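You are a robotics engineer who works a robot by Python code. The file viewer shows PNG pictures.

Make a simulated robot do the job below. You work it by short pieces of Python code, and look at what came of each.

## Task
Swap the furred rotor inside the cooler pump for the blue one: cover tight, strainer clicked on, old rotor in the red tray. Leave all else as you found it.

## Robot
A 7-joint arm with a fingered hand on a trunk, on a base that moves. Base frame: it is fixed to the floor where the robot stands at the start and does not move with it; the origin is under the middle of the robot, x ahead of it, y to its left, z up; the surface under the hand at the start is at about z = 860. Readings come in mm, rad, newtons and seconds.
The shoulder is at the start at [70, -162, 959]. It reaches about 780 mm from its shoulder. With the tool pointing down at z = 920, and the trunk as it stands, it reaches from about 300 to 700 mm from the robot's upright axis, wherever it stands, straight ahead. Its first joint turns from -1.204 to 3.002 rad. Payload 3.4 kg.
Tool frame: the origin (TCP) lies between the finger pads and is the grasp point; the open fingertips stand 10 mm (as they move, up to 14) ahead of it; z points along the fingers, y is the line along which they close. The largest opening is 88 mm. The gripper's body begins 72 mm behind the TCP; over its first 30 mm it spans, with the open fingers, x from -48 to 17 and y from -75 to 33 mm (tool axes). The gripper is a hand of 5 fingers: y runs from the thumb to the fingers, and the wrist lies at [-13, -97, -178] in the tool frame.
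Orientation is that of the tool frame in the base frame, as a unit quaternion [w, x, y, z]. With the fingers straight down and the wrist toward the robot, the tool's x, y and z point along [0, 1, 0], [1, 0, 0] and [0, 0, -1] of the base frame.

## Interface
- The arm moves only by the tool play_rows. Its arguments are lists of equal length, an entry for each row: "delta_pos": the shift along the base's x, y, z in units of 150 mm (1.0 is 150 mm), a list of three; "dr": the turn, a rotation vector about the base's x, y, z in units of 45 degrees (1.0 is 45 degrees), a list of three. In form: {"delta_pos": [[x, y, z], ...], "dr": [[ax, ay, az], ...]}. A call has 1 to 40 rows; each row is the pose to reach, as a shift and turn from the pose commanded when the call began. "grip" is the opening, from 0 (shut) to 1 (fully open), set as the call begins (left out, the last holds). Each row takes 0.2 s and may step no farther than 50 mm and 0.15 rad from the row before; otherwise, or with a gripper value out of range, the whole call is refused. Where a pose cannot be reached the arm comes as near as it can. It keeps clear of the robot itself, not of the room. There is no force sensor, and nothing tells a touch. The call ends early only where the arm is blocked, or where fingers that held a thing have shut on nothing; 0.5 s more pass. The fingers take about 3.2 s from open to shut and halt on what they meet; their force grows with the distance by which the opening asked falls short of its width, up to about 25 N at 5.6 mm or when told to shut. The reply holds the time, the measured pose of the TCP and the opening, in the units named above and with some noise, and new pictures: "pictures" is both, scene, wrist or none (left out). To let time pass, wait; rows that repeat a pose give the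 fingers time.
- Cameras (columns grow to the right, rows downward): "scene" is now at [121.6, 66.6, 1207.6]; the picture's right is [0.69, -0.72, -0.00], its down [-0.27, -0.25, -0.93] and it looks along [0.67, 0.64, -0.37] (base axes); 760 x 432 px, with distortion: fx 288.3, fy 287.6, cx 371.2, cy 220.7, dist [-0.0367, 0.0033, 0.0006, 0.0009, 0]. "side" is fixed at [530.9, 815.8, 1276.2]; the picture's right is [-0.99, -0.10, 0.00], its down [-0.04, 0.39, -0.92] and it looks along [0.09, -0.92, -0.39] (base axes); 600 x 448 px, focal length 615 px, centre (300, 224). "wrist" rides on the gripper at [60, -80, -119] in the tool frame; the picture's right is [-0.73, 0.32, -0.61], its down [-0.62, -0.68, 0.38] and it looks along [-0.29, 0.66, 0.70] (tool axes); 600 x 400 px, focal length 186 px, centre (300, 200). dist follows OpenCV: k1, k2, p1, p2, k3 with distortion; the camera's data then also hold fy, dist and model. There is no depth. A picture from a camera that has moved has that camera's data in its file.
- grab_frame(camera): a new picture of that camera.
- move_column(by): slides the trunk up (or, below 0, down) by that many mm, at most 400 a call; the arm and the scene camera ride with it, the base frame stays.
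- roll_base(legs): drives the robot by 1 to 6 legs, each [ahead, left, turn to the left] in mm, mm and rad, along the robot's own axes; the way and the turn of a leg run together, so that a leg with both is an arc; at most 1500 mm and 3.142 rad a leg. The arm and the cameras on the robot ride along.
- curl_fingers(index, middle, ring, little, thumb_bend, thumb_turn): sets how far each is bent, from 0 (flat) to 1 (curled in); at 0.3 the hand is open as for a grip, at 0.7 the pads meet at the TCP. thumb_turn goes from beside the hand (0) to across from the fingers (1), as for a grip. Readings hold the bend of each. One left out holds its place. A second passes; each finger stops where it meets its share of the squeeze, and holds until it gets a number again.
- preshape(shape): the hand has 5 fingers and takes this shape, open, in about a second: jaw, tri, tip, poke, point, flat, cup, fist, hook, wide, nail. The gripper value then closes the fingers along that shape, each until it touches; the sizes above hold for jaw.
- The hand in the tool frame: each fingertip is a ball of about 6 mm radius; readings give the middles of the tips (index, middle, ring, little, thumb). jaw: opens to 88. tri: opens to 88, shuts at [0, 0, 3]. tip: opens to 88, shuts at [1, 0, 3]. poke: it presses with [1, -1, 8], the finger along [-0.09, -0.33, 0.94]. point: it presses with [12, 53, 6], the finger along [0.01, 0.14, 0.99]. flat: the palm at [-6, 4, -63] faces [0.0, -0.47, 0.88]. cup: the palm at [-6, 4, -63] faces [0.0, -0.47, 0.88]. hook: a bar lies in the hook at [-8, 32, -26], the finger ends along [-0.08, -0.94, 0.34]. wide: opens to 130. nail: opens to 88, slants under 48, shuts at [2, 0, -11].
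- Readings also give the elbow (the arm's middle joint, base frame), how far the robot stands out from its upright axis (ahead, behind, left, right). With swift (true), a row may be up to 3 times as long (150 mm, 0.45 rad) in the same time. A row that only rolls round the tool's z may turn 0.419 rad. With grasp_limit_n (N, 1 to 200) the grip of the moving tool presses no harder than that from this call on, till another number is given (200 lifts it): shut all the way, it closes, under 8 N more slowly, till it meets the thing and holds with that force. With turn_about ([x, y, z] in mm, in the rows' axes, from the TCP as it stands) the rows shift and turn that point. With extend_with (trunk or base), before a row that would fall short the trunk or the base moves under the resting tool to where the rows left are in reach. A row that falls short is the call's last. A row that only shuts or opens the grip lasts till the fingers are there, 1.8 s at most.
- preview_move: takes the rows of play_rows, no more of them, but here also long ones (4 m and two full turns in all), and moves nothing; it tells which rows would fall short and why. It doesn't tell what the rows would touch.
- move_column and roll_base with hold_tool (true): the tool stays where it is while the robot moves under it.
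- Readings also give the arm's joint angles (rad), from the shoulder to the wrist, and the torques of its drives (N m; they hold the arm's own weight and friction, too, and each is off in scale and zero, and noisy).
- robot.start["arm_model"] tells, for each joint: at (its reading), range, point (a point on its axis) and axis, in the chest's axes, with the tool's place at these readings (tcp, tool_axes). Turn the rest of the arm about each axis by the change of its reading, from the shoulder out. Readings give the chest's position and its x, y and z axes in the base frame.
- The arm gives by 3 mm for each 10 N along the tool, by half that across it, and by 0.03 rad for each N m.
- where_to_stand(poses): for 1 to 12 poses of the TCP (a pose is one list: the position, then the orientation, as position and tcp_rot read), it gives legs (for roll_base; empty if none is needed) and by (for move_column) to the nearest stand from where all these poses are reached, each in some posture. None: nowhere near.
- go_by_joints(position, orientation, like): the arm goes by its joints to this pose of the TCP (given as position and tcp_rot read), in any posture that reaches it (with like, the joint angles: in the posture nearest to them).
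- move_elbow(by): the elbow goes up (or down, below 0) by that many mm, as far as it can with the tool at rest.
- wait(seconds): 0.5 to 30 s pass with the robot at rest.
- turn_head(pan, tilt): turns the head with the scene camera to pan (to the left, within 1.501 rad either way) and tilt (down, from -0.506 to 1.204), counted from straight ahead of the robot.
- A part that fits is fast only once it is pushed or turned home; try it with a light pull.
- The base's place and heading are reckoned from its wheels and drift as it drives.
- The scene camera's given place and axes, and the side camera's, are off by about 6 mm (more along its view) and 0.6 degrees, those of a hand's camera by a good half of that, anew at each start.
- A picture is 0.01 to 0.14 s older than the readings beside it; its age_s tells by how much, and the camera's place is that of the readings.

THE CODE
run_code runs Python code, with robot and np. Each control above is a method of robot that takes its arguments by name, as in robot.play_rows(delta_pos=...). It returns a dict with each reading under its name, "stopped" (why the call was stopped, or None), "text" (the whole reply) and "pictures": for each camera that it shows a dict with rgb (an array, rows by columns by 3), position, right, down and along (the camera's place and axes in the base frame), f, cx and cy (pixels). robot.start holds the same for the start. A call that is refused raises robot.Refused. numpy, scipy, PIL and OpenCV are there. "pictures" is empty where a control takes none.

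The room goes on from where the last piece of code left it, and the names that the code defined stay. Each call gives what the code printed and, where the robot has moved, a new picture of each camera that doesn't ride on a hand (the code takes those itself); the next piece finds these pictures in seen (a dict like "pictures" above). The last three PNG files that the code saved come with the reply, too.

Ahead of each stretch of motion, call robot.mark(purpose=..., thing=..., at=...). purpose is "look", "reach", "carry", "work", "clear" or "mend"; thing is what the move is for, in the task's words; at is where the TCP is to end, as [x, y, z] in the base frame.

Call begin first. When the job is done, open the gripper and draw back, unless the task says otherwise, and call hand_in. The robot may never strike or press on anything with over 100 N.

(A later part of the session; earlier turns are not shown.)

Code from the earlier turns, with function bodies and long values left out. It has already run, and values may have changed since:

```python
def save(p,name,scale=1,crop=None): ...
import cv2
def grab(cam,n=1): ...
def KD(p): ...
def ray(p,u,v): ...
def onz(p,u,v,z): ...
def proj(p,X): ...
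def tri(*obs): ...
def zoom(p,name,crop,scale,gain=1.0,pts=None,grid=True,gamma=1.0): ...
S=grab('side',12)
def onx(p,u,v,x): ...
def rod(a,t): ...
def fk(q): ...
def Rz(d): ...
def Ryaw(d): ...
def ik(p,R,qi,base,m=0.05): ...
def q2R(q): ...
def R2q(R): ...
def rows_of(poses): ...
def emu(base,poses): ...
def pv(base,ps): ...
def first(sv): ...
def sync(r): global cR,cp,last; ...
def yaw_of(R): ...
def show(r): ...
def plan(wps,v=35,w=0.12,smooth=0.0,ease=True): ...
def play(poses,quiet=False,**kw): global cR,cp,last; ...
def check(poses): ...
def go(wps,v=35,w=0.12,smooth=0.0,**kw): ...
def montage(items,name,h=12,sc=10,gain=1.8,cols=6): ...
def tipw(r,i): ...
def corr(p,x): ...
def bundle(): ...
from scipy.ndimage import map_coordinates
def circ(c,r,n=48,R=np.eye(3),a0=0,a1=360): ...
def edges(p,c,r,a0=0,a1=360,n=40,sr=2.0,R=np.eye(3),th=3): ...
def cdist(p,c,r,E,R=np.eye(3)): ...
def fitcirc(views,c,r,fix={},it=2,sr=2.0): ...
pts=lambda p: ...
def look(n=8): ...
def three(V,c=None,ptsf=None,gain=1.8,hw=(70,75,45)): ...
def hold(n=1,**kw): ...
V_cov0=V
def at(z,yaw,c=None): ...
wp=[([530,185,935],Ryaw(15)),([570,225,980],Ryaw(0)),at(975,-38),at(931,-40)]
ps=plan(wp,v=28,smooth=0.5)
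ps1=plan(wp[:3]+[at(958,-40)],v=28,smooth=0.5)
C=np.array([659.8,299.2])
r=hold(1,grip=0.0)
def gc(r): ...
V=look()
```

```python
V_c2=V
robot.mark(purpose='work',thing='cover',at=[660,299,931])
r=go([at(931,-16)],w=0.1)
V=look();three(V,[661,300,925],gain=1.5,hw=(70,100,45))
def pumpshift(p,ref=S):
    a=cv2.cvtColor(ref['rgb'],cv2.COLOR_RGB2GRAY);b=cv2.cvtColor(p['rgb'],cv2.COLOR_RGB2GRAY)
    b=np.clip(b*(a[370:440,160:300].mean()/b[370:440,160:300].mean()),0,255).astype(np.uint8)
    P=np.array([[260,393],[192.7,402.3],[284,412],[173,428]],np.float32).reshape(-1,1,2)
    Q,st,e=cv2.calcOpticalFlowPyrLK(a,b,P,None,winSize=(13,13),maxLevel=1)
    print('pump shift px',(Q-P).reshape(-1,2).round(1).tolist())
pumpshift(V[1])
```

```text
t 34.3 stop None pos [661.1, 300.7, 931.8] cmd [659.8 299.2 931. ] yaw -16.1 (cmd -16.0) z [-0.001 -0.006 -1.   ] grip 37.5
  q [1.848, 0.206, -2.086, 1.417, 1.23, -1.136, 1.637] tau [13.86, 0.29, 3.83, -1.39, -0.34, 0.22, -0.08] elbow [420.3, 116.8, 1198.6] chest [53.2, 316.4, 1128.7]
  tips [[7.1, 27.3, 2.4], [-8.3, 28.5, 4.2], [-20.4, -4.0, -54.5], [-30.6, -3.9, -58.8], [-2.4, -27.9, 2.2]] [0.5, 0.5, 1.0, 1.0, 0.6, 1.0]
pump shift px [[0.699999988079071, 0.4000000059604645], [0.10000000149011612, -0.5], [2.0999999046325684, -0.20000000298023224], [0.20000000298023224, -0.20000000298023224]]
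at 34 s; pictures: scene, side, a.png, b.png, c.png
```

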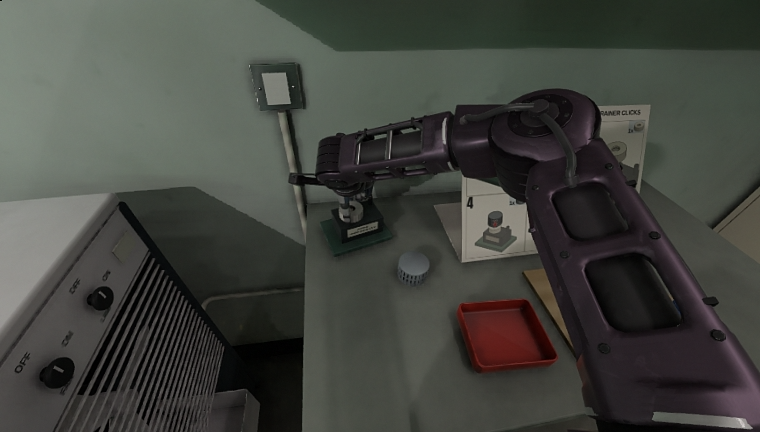

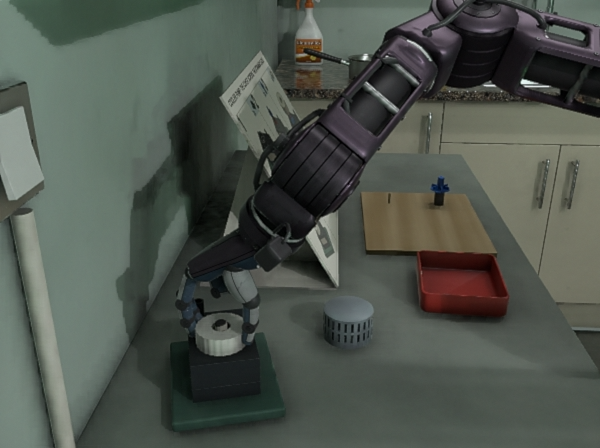

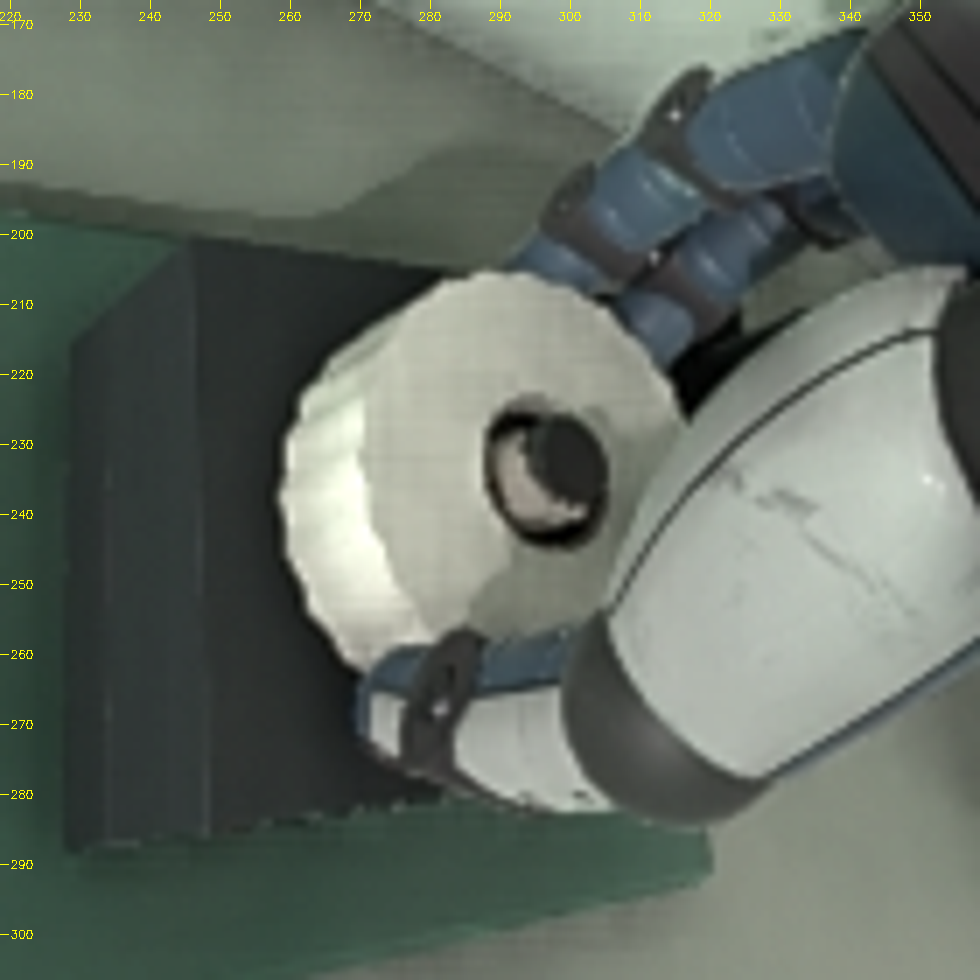

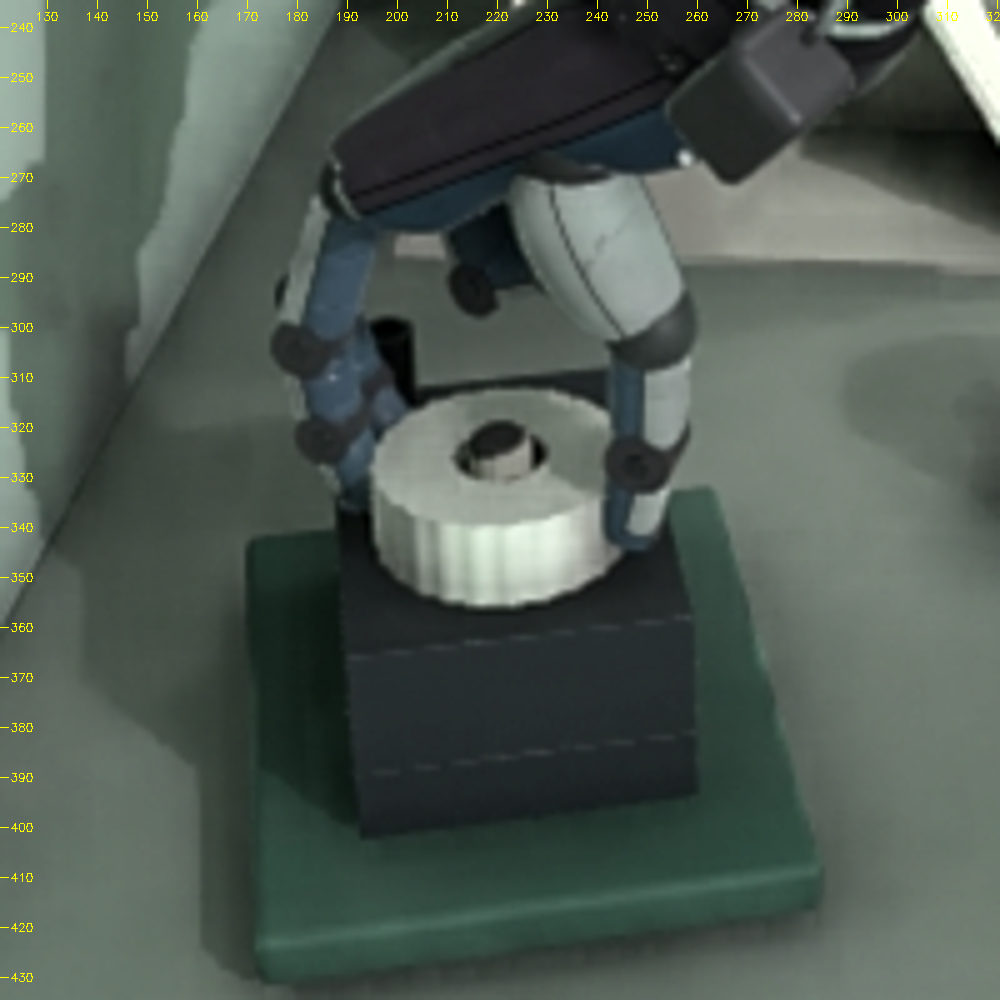

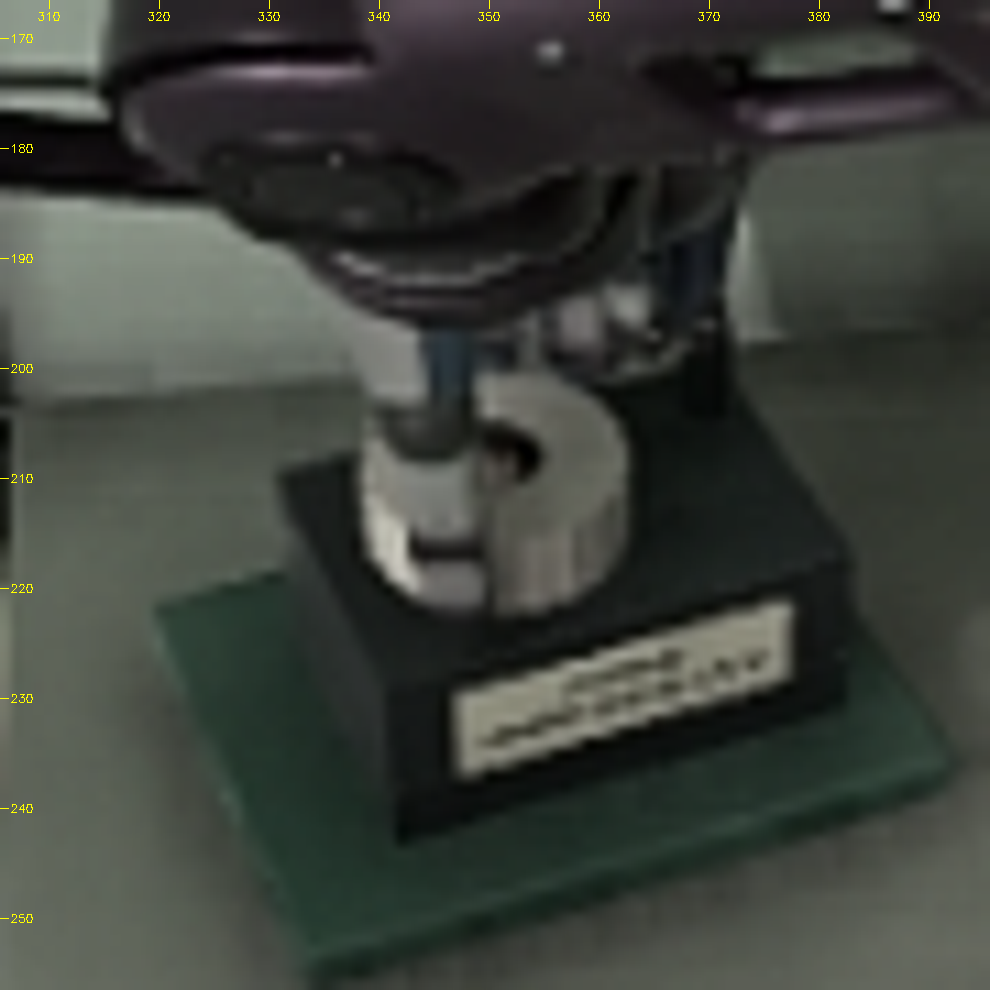

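```python
def coverz(V,z0=937):
    a=fitcirc([(V[1],200,340)],[661,300,z0],25.84,fix={0:661,1:300,3:25.84},sr=2.5)
    b=fitcirc([(V[1],40,160)],[661,300,z0-18.7],25.84,fix={0:661,1:300,3:25.84},sr=2.5)
    return a[2],b[2]
coverz(V_cov0);coverz(V_c2);coverz(V)
r=go([at(932,98)],w=0.2)
print(gc(r))
V=look();three(V,[661,300,930],gain=1.5,hw=(70,100,45));coverz(V,938)
```

```text
fit [661.   300.   936.87  25.84] [(40, 0.09)]
fit [661.   300.   918.3   25.84] [(40, 0.1)]
fit [661.   300.   936.83  25.84] [(32, 0.11)]
fit [661.   300.   918.32  25.84] [(39, 0.1)]
fit [661.   300.   936.94  25.84] [(37, 0.1)]
fit [661.   300.   918.44  25.84] [(40, 0.1)]
t 37.1 stop None pos [659.7, 301.0, 931.6] cmd [659.8 299.2 932. ] yaw 98.3 (cmd 98.0) z [-0.002  0.002 -1.   ] grip 38.7
  q [1.524, 0.133, -1.504, 0.492, 2.135, -1.433, -1.408] tau [15.28, -1.42, 2.5, 0.35, 0.57, 0.07, 0.02] elbow [429.9, 141.8, 1119.8] chest [53.1, 316.3, 1130.0]
  tips [[6.9, 26.6, 4.7], [-7.8, 27.6, 3.1], [-20.4, -4.0, -54.5], [-30.6, -3.9, -58.8], [0.2, -29.6, 3.3]] [0.5, 0.5, 1.0, 1.0, 0.55, 1.0]
(array([-0.125, -1.25 ,  3.6  ]), array([659.996, 299.788, 927.997]))
fit [661.   300.   937.98  25.84] [(27, 0.16)]
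fit [661.   300.   919.38  25.84] [(34, 0.19)]
at 37 s; pictures: scene, side, a.png, b.png, c.png
```

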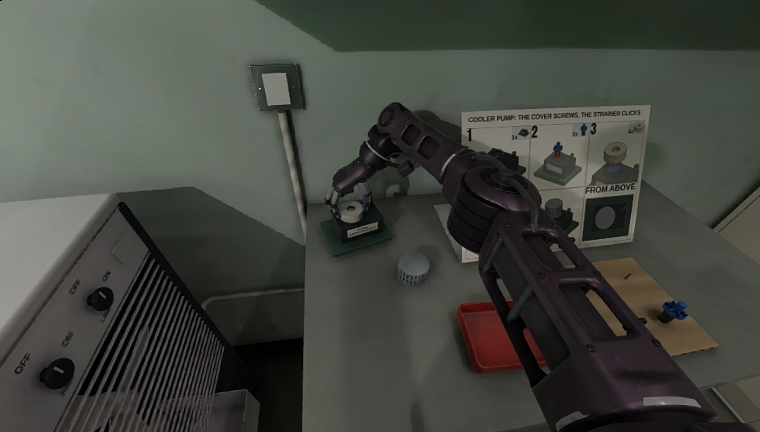

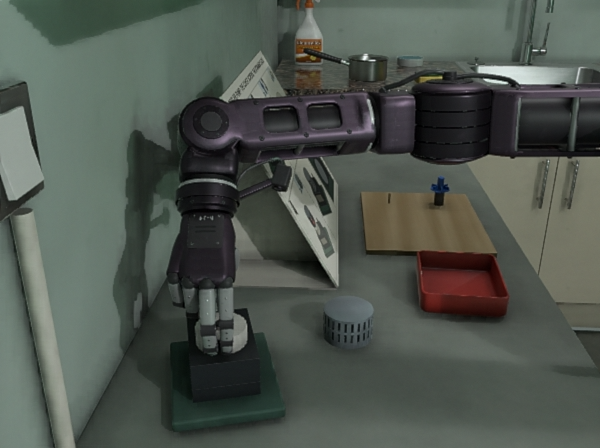

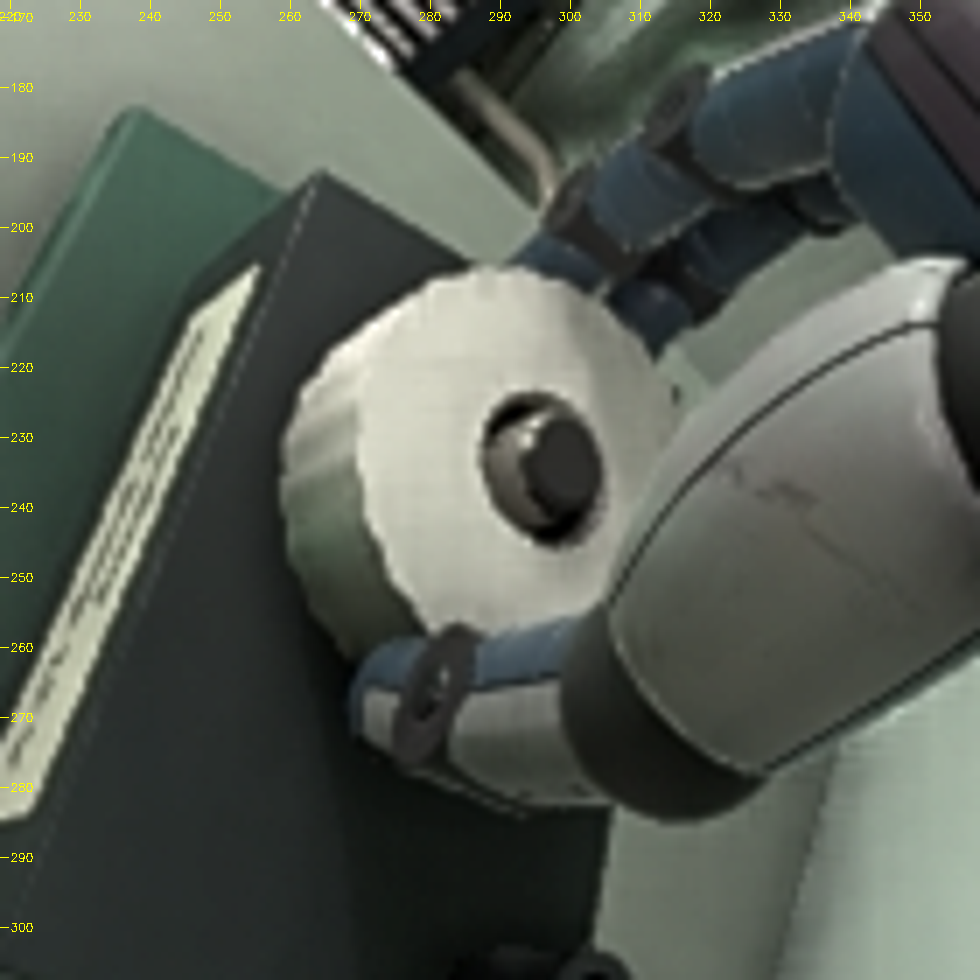

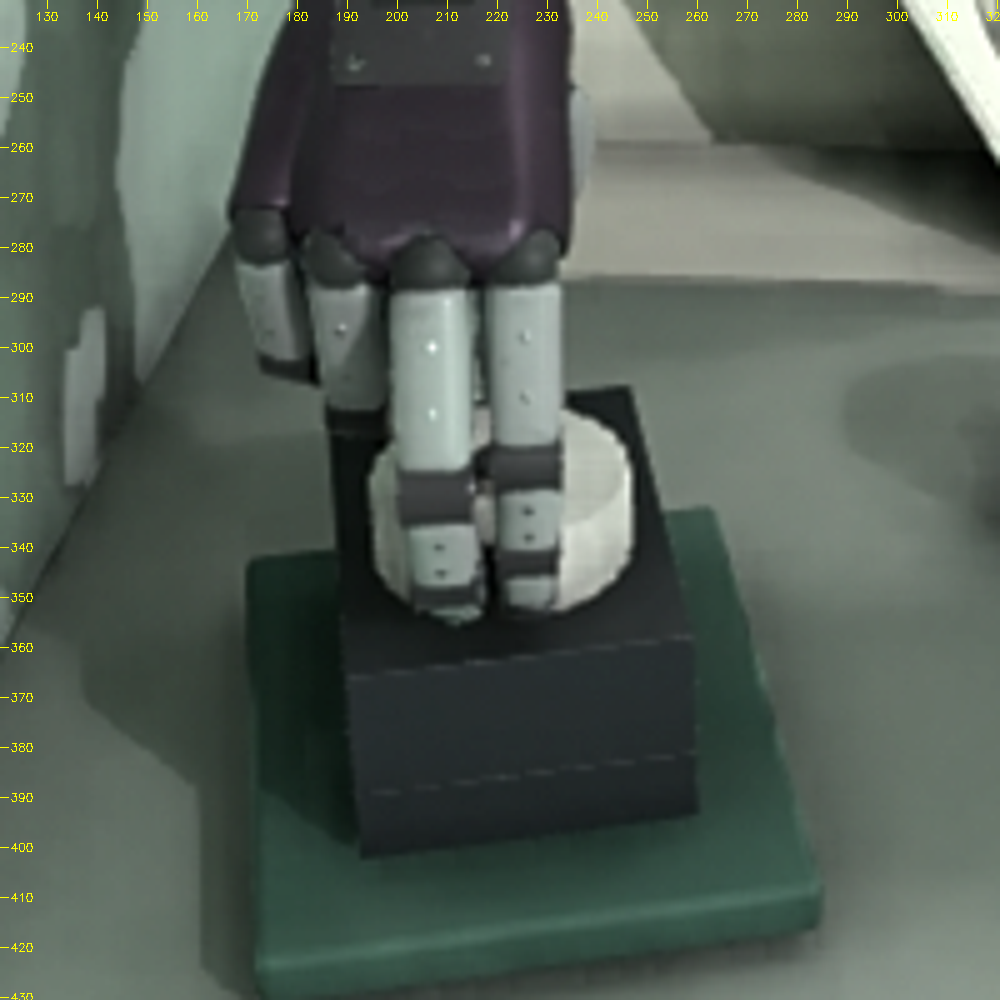

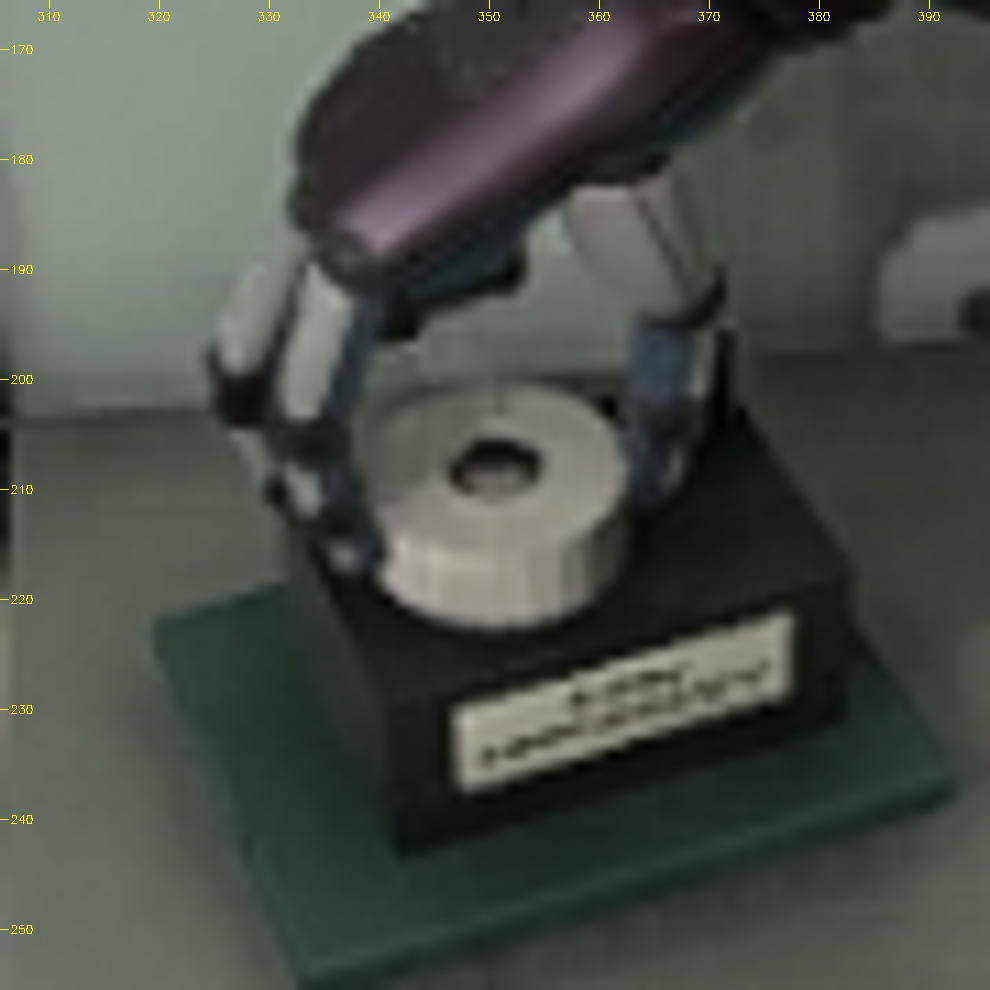

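```python
V_c3=V;r_c3=r
robot.mark(purpose='work',thing='cover',at=[660,299,935])
r=hold(1,grip=0.71,quiet=True)
r=go([at(931.5,-44)],w=0.3,quiet=True)
r=hold(1,grip=0.0);print(gc(r))
r=go([at(932.5,20),at(935.5,97)],w=0.2)
print(gc(r))
V=look();three(V,[661,300,930],gain=1.5,hw=(70,100,45));coverz(V,939.5)
```

```text
t 42.6 stop None pos [660.7, 299.8, 931.1] cmd [659.8 299.2 931.5] yaw -43.5 (cmd -44.0) z [-0.005  0.002 -1.   ] grip 39.1
  q [1.84, 0.042, -2.131, 1.206, 1.403, -1.37, 1.943] tau [15.38, 0.71, 4.17, -2.18, -0.22, -0.04, 0.02] elbow [422.1, 168.8, 1196.7] chest [53.0, 316.7, 1128.3]
  tips [[6.9, 27.8, 2.2], [-8.6, 26.7, 3.4], [-20.8, -6.2, -49.9], [-28.9, -6.5, -54.7], [-1.7, -29.2, 3.3]] [0.5, 0.51, 0.98, 0.99, 0.55, 1.0]
(array([-1.275, -0.975,  3.05 ]), array([659.099, 299.552, 928.058]))
t 46.0 stop None pos [660.4, 301.5, 932.6] cmd [659.8 299.2 935.5] yaw 97.0 (cmd 97.0) z [ 0.002  0.008 -1.   ] grip 37.3
  q [1.529, 0.162, -1.531, 0.555, 2.155, -1.393, -1.368] tau [19.35, -1.14, 4.74, 0.52, 1.38, 0.02, 0.08] elbow [430.6, 134.1, 1117.7] chest [54.9, 316.3, 1130.8]
  tips [[7.5, 28.2, 3.3], [-7.3, 27.7, 2.7], [-20.8, -4.3, -54.8], [-30.2, -4.8, -58.5], [1.5, -30.1, 2.4]] [0.5, 0.51, 1.0, 1.0, 0.55, 1.0]
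(array([ 0.8  , -1.075,  2.7  ]), array([659.741, 300.358, 929.89 ]))
fit [661.   300.   939.11  25.84] [(32, 0.25)]
fit [661.   300.   920.45  25.84] [(34, 0.25)]
at 46 s; pictures: scene, side, a.png, b.png, c.png
```

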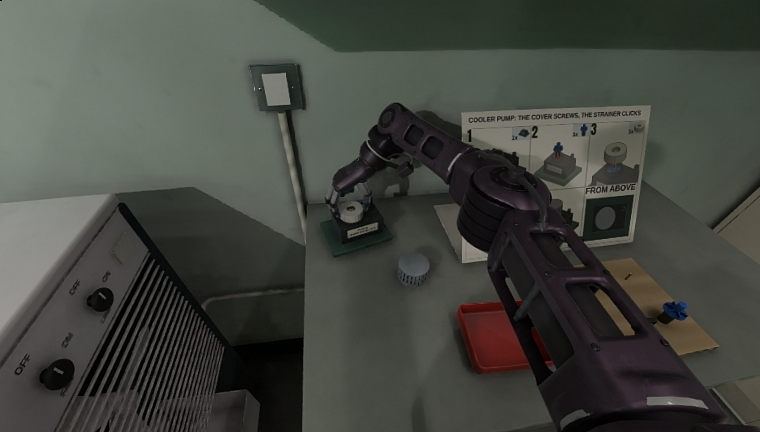

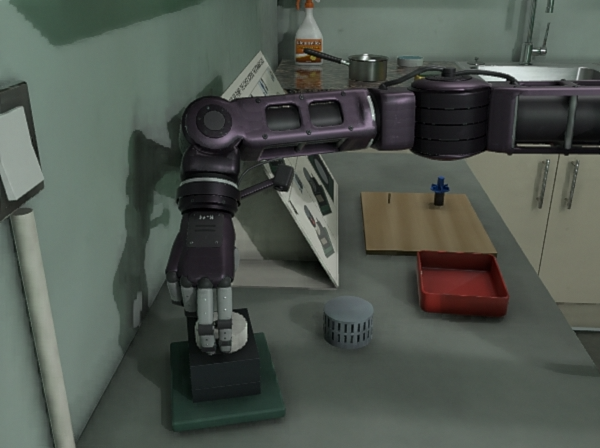

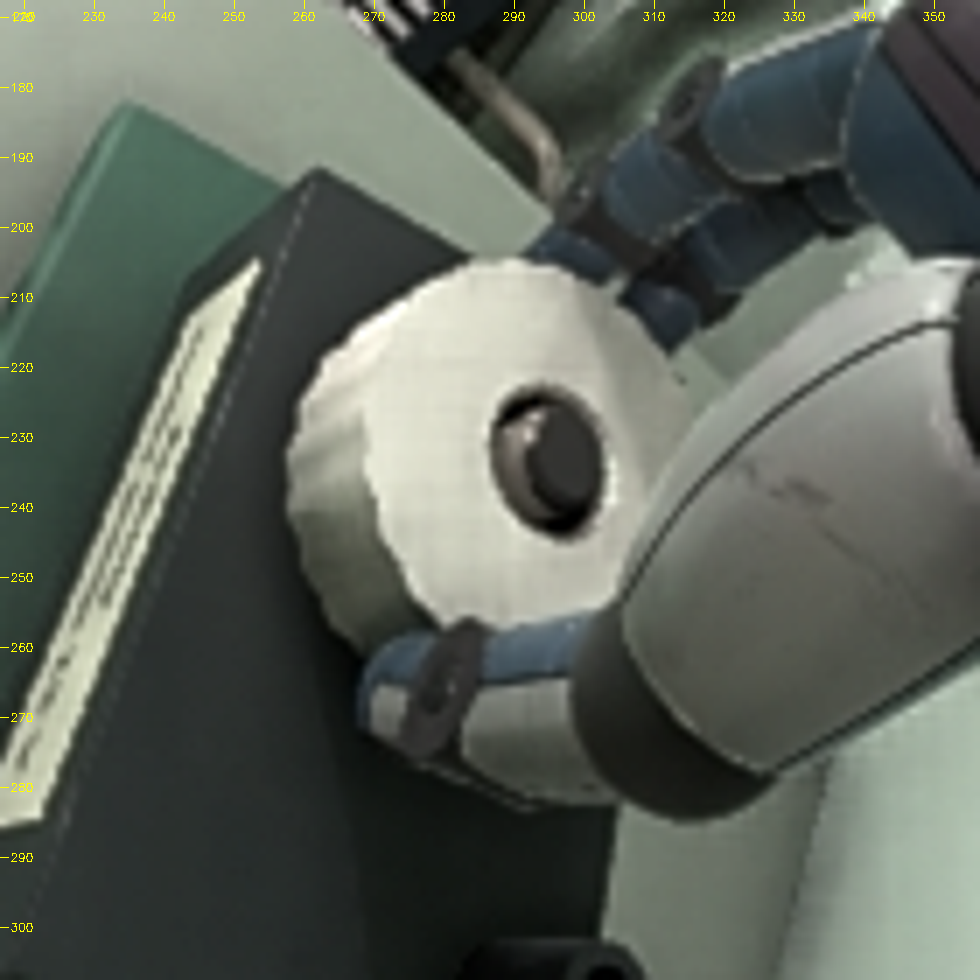

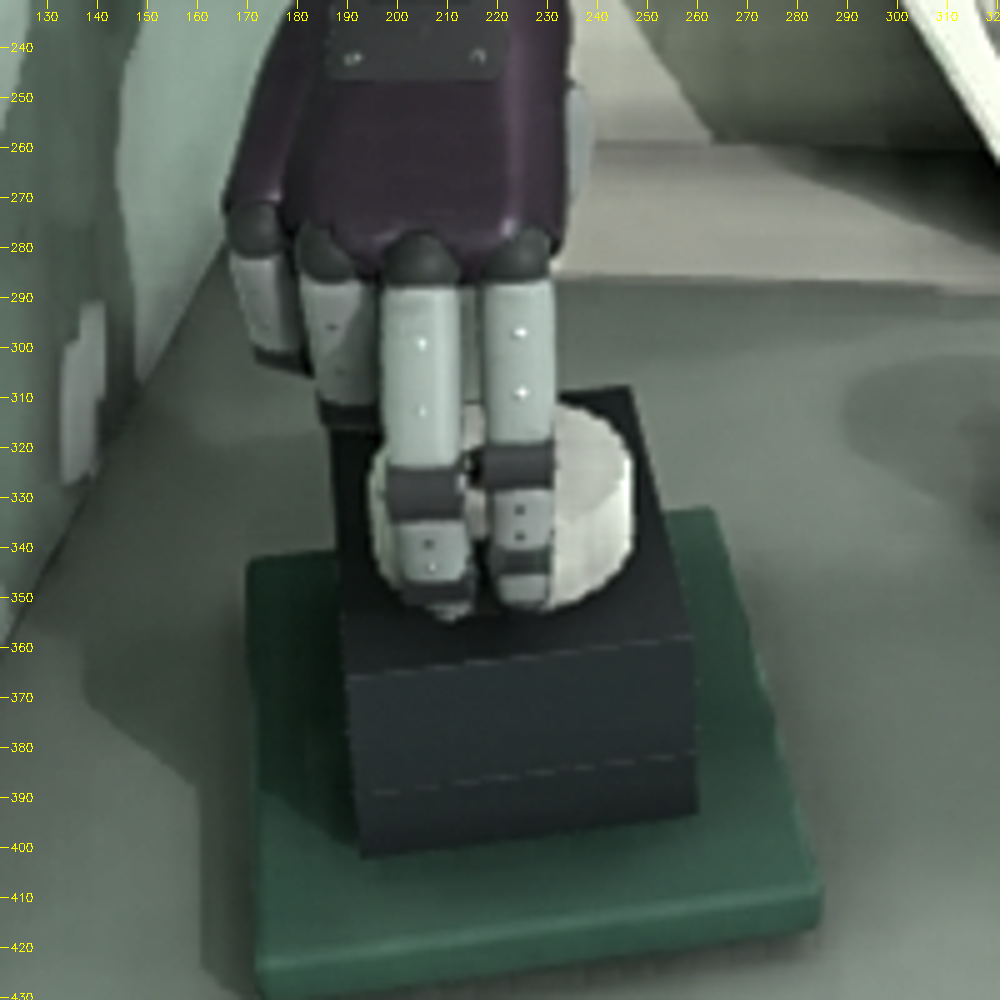

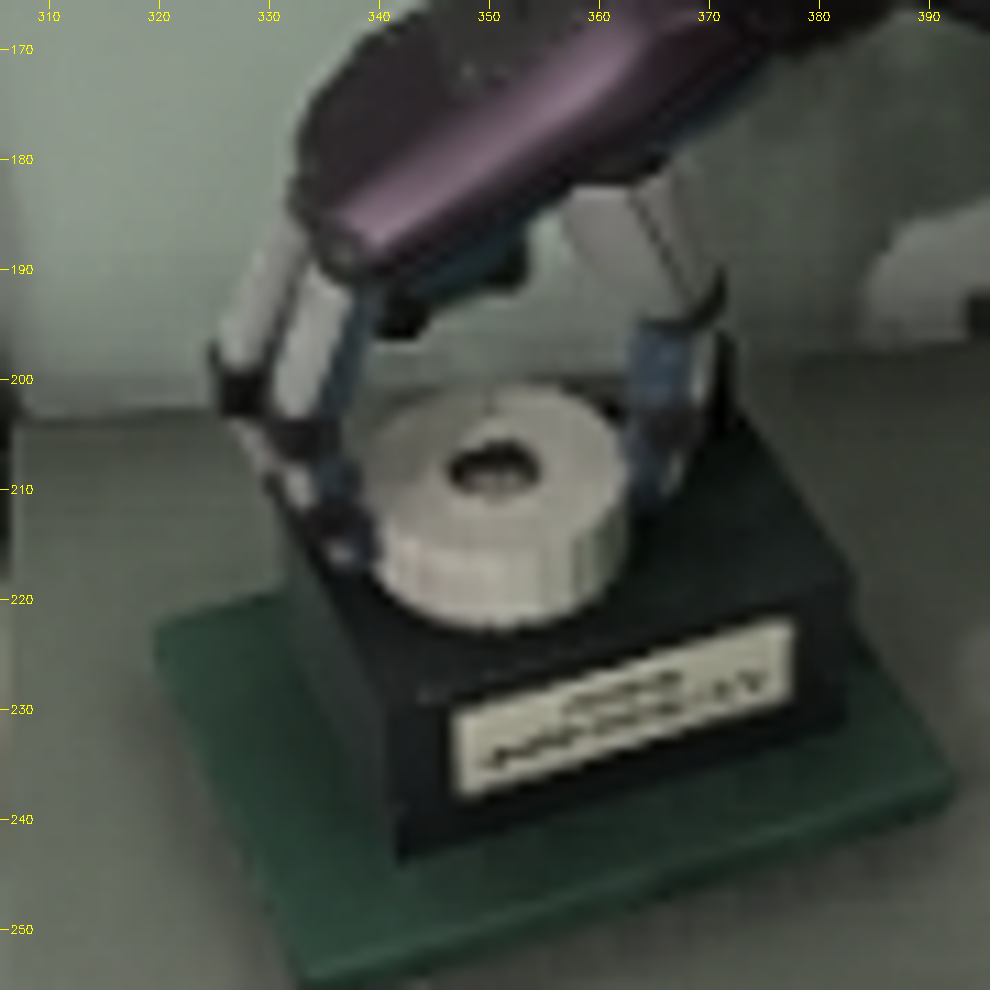

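```python
robot.mark(purpose='work',thing='cover',at=[660,299,936])
r=hold(1,grip=0.71,quiet=True)
r=go([at(932.7,-44)],w=0.3,quiet=True)
r=hold(1,grip=0.0);print(gc(r))
r=go([at(933.7,0),at(936.3,53)],w=0.2)
print(gc(r))
V=look();three(V,[661,300,930],gain=1.5,hw=(70,100,45));coverz(V,940.5)
```

```text
t 53.0 stop None pos [659.0, 299.6, 932.5] cmd [659.8 299.2 932.7] yaw -43.8 (cmd -44.0) z [-0.007  0.001 -1.   ] grip 37.4
  q [1.866, 0.026, -2.18, 1.203, 1.452, -1.34, 1.946] tau [15.74, -0.52, 4.87, -2.68, -0.49, 0.16, 0.09] elbow [421.8, 171.8, 1202.8] chest [53.2, 316.1, 1129.4]
  tips [[6.7, 26.6, 3.3], [-7.2, 26.7, 3.0], [-20.9, -6.0, -53.3], [-30.8, -6.6, -58.3], [-1.1, -29.4, 2.7]] [0.51, 0.51, 1.0, 1.0, 0.56, 1.0]
(array([-0.675, -1.375,  2.925]), array([657.52 , 300.069, 929.586]))
t 55.6 stop None pos [660.7, 299.5, 933.7] cmd [659.8 299.2 936.3] yaw 53.3 (cmd 53.0) z [ 0.002 -0.001 -1.   ] grip 37.4
  q [1.684, 0.44, -1.831, 1.278, 1.831, -0.757, -0.171] tau [16.92, -0.9, 7.46, -0.45, 0.78, 0.51, 0.12] elbow [411.7, 50.1, 1152.6] chest [54.9, 316.9, 1127.8]
  tips [[6.7, 26.6, 3.3], [-7.8, 27.3, 4.0], [-21.7, -4.0, -55.3], [-31.3, -3.6, -59.4], [-0.8, -29.4, 3.4]] [0.5, 0.51, 1.0, 1.0, 0.55, 1.0]
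(array([-0.675, -1.225,  3.525]), array([660.515, 298.112, 930.176]))
fit [661.   300.   939.61  25.84] [(39, 0.11)]
fit [661.   300.   921.19  25.84] [(35, 0.2)]
at 56 s; pictures: scene, side, a.png, b.png, c.png
```

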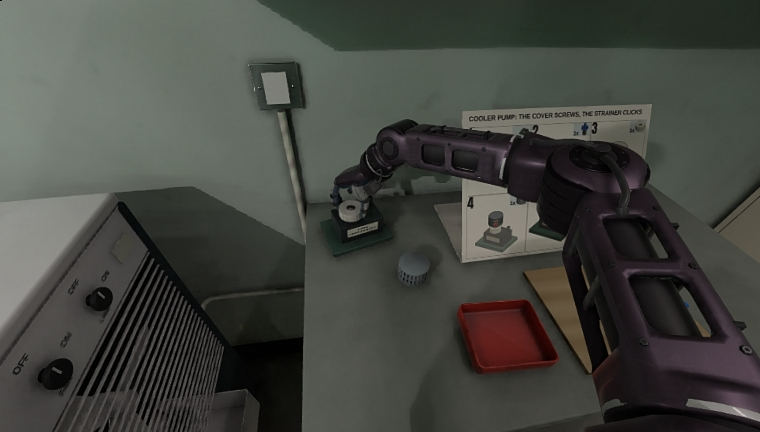

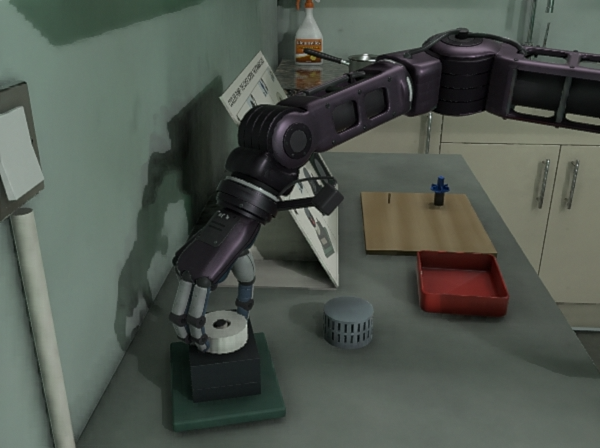

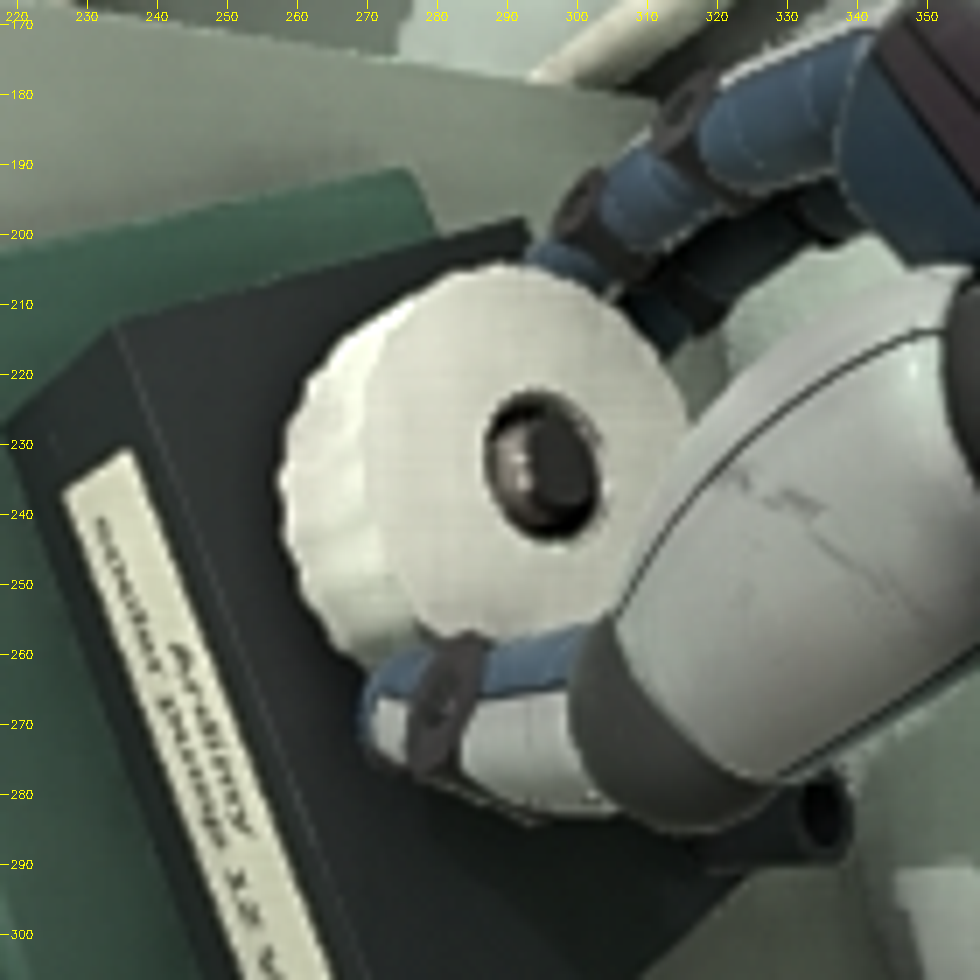

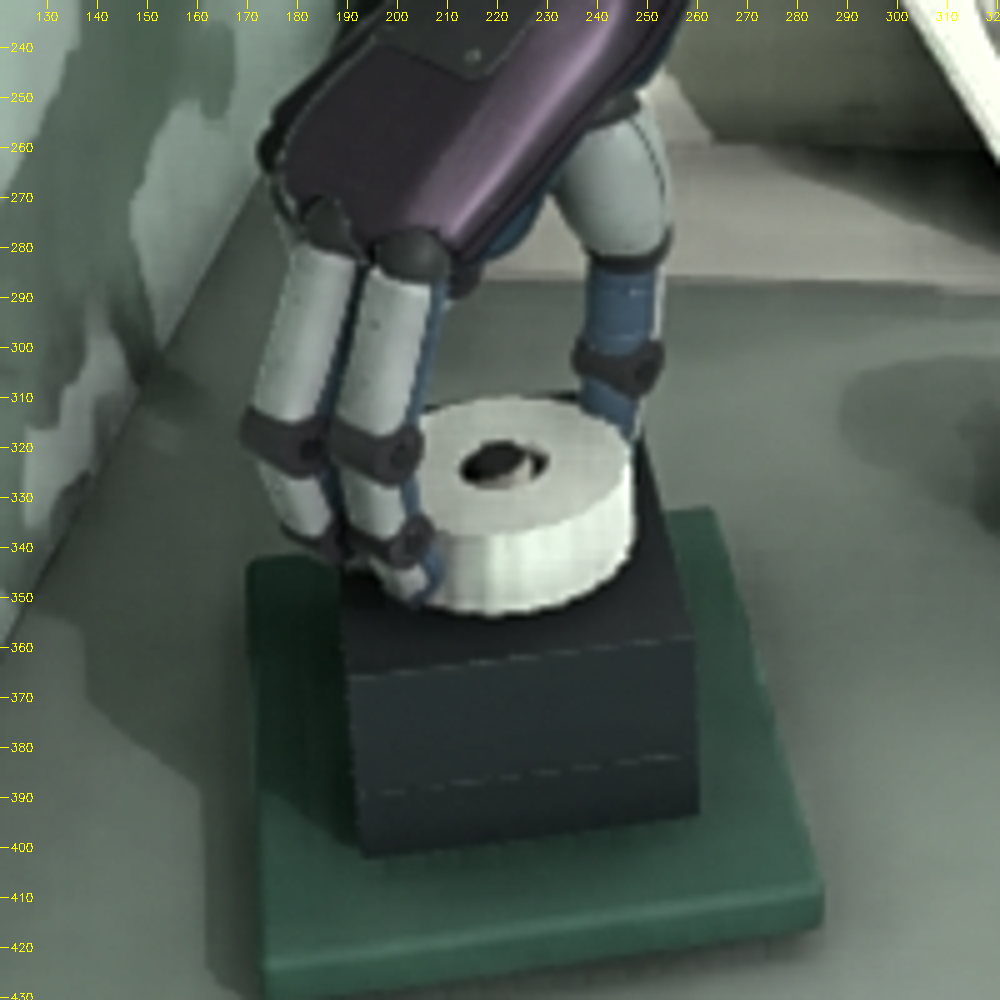

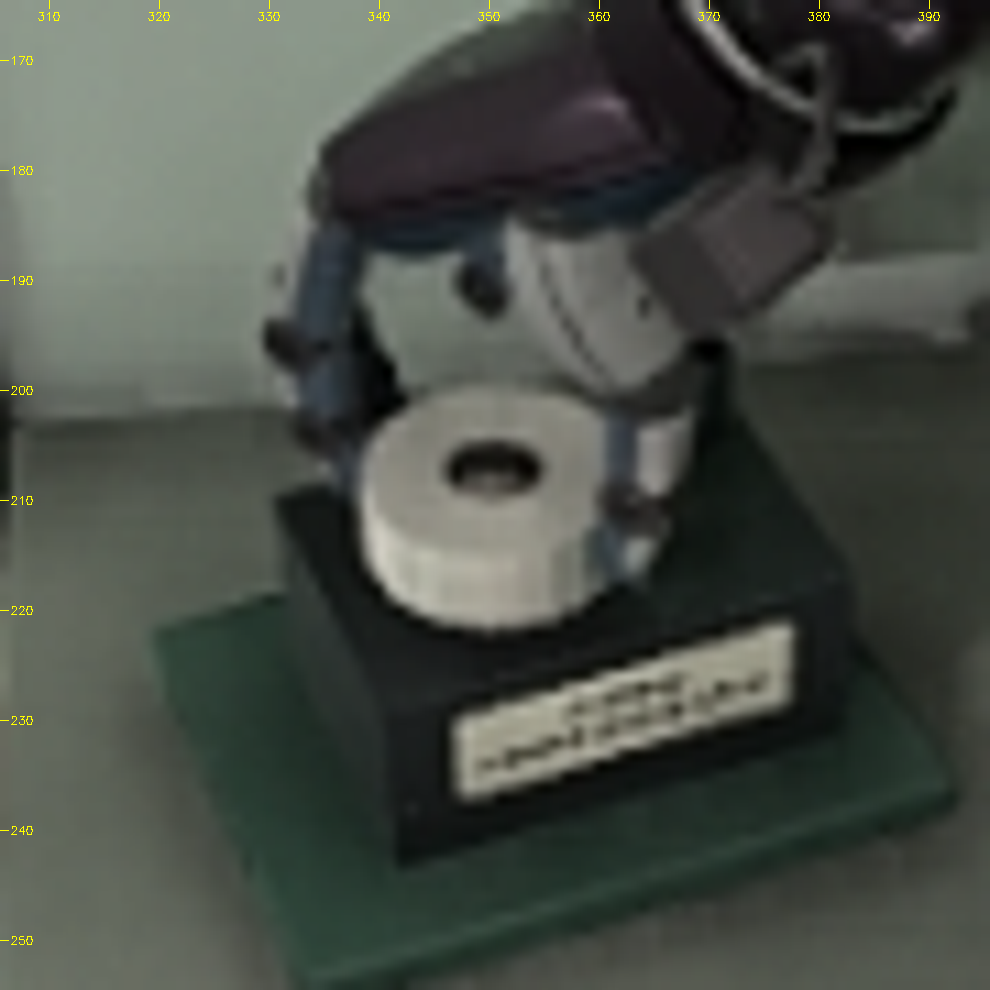

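```python
r=go([at(936.1,97)],w=0.15)
print(gc(r))
V=look();three(V,[661,300,930],gain=1.5,hw=(70,100,45));coverz(V,940.5)
def edge_at(p,u,v,d,sr=4):
    d=np.array(d,float);ss=np.arange(-sr,sr+.01,.05);im=p['rgb'].astype(float);t=np.array([-d[1],d[0]]);g=0
    for k in (-2,-1,0,1,2):
        P=np.array([u,v])+k*t+ss[:,None]*d
        smp=lambda Q:np.stack([map_coordinates(im[:,:,c],[Q[:,1],Q[:,0]],order=3) for c in range(3)],-1)
        g=g+np.linalg.norm(smp(P+.5*d)-smp(P-.5*d),axis=1)
    return round(float(ss[np.argmax(g)]),2)
EP=[(169.7,350,(1,0)),(171.3,412,(1,0)),(265.5,340,(1,0)),(282,400,(1,0)),(200,401.3,(0,1)),(252,394.2,(0,1))]
def pumpshift(p): print('pump edges',[round(edge_at(p,*e)-edge_at(S,*e),2) for e in EP])
for v_ in (V_cov0,V_c3,V): pumpshift(v_[1])
```

```text
t 57.6 stop None pos [661.6, 300.1, 934.5] cmd [659.8 299.2 936.1] yaw 97.0 (cmd 97.0) z [-0.     0.008 -1.   ] grip 36.8
  q [1.527, 0.166, -1.503, 0.56, 2.131, -1.403, -1.36] tau [19.38, -0.17, 4.24, 0.12, 1.0, -0.34, 0.12] elbow [431.1, 133.3, 1117.4] chest [54.9, 317.5, 1128.2]
  tips [[6.7, 26.6, 3.3], [-7.8, 27.3, 4.0], [-21.7, -4.0, -55.3], [-31.3, -3.6, -59.4], [0.0, -28.8, 2.0]] [0.5, 0.51, 1.0, 1.0, 0.55, 1.0]
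(array([-0.275, -0.925,  2.825]), array([661.984, 299.238, 931.668]))
fit [661.   300.   940.58  25.84] [(30, 0.34)]
fit [661.   300.   921.24  25.84] [(33, 0.31)]
pump edges [0.0, -0.05, 0.0, 0.0, 0.0, 0.0]
pump edges [0.0, 0.3, -0.05, -2.05, 0.0, 0.0]
pump edges [0.05, 0.9, -0.05, 2.0, 0.1, 0.05]
at 58 s; pictures: scene, side, a.png, b.png, c.png
```

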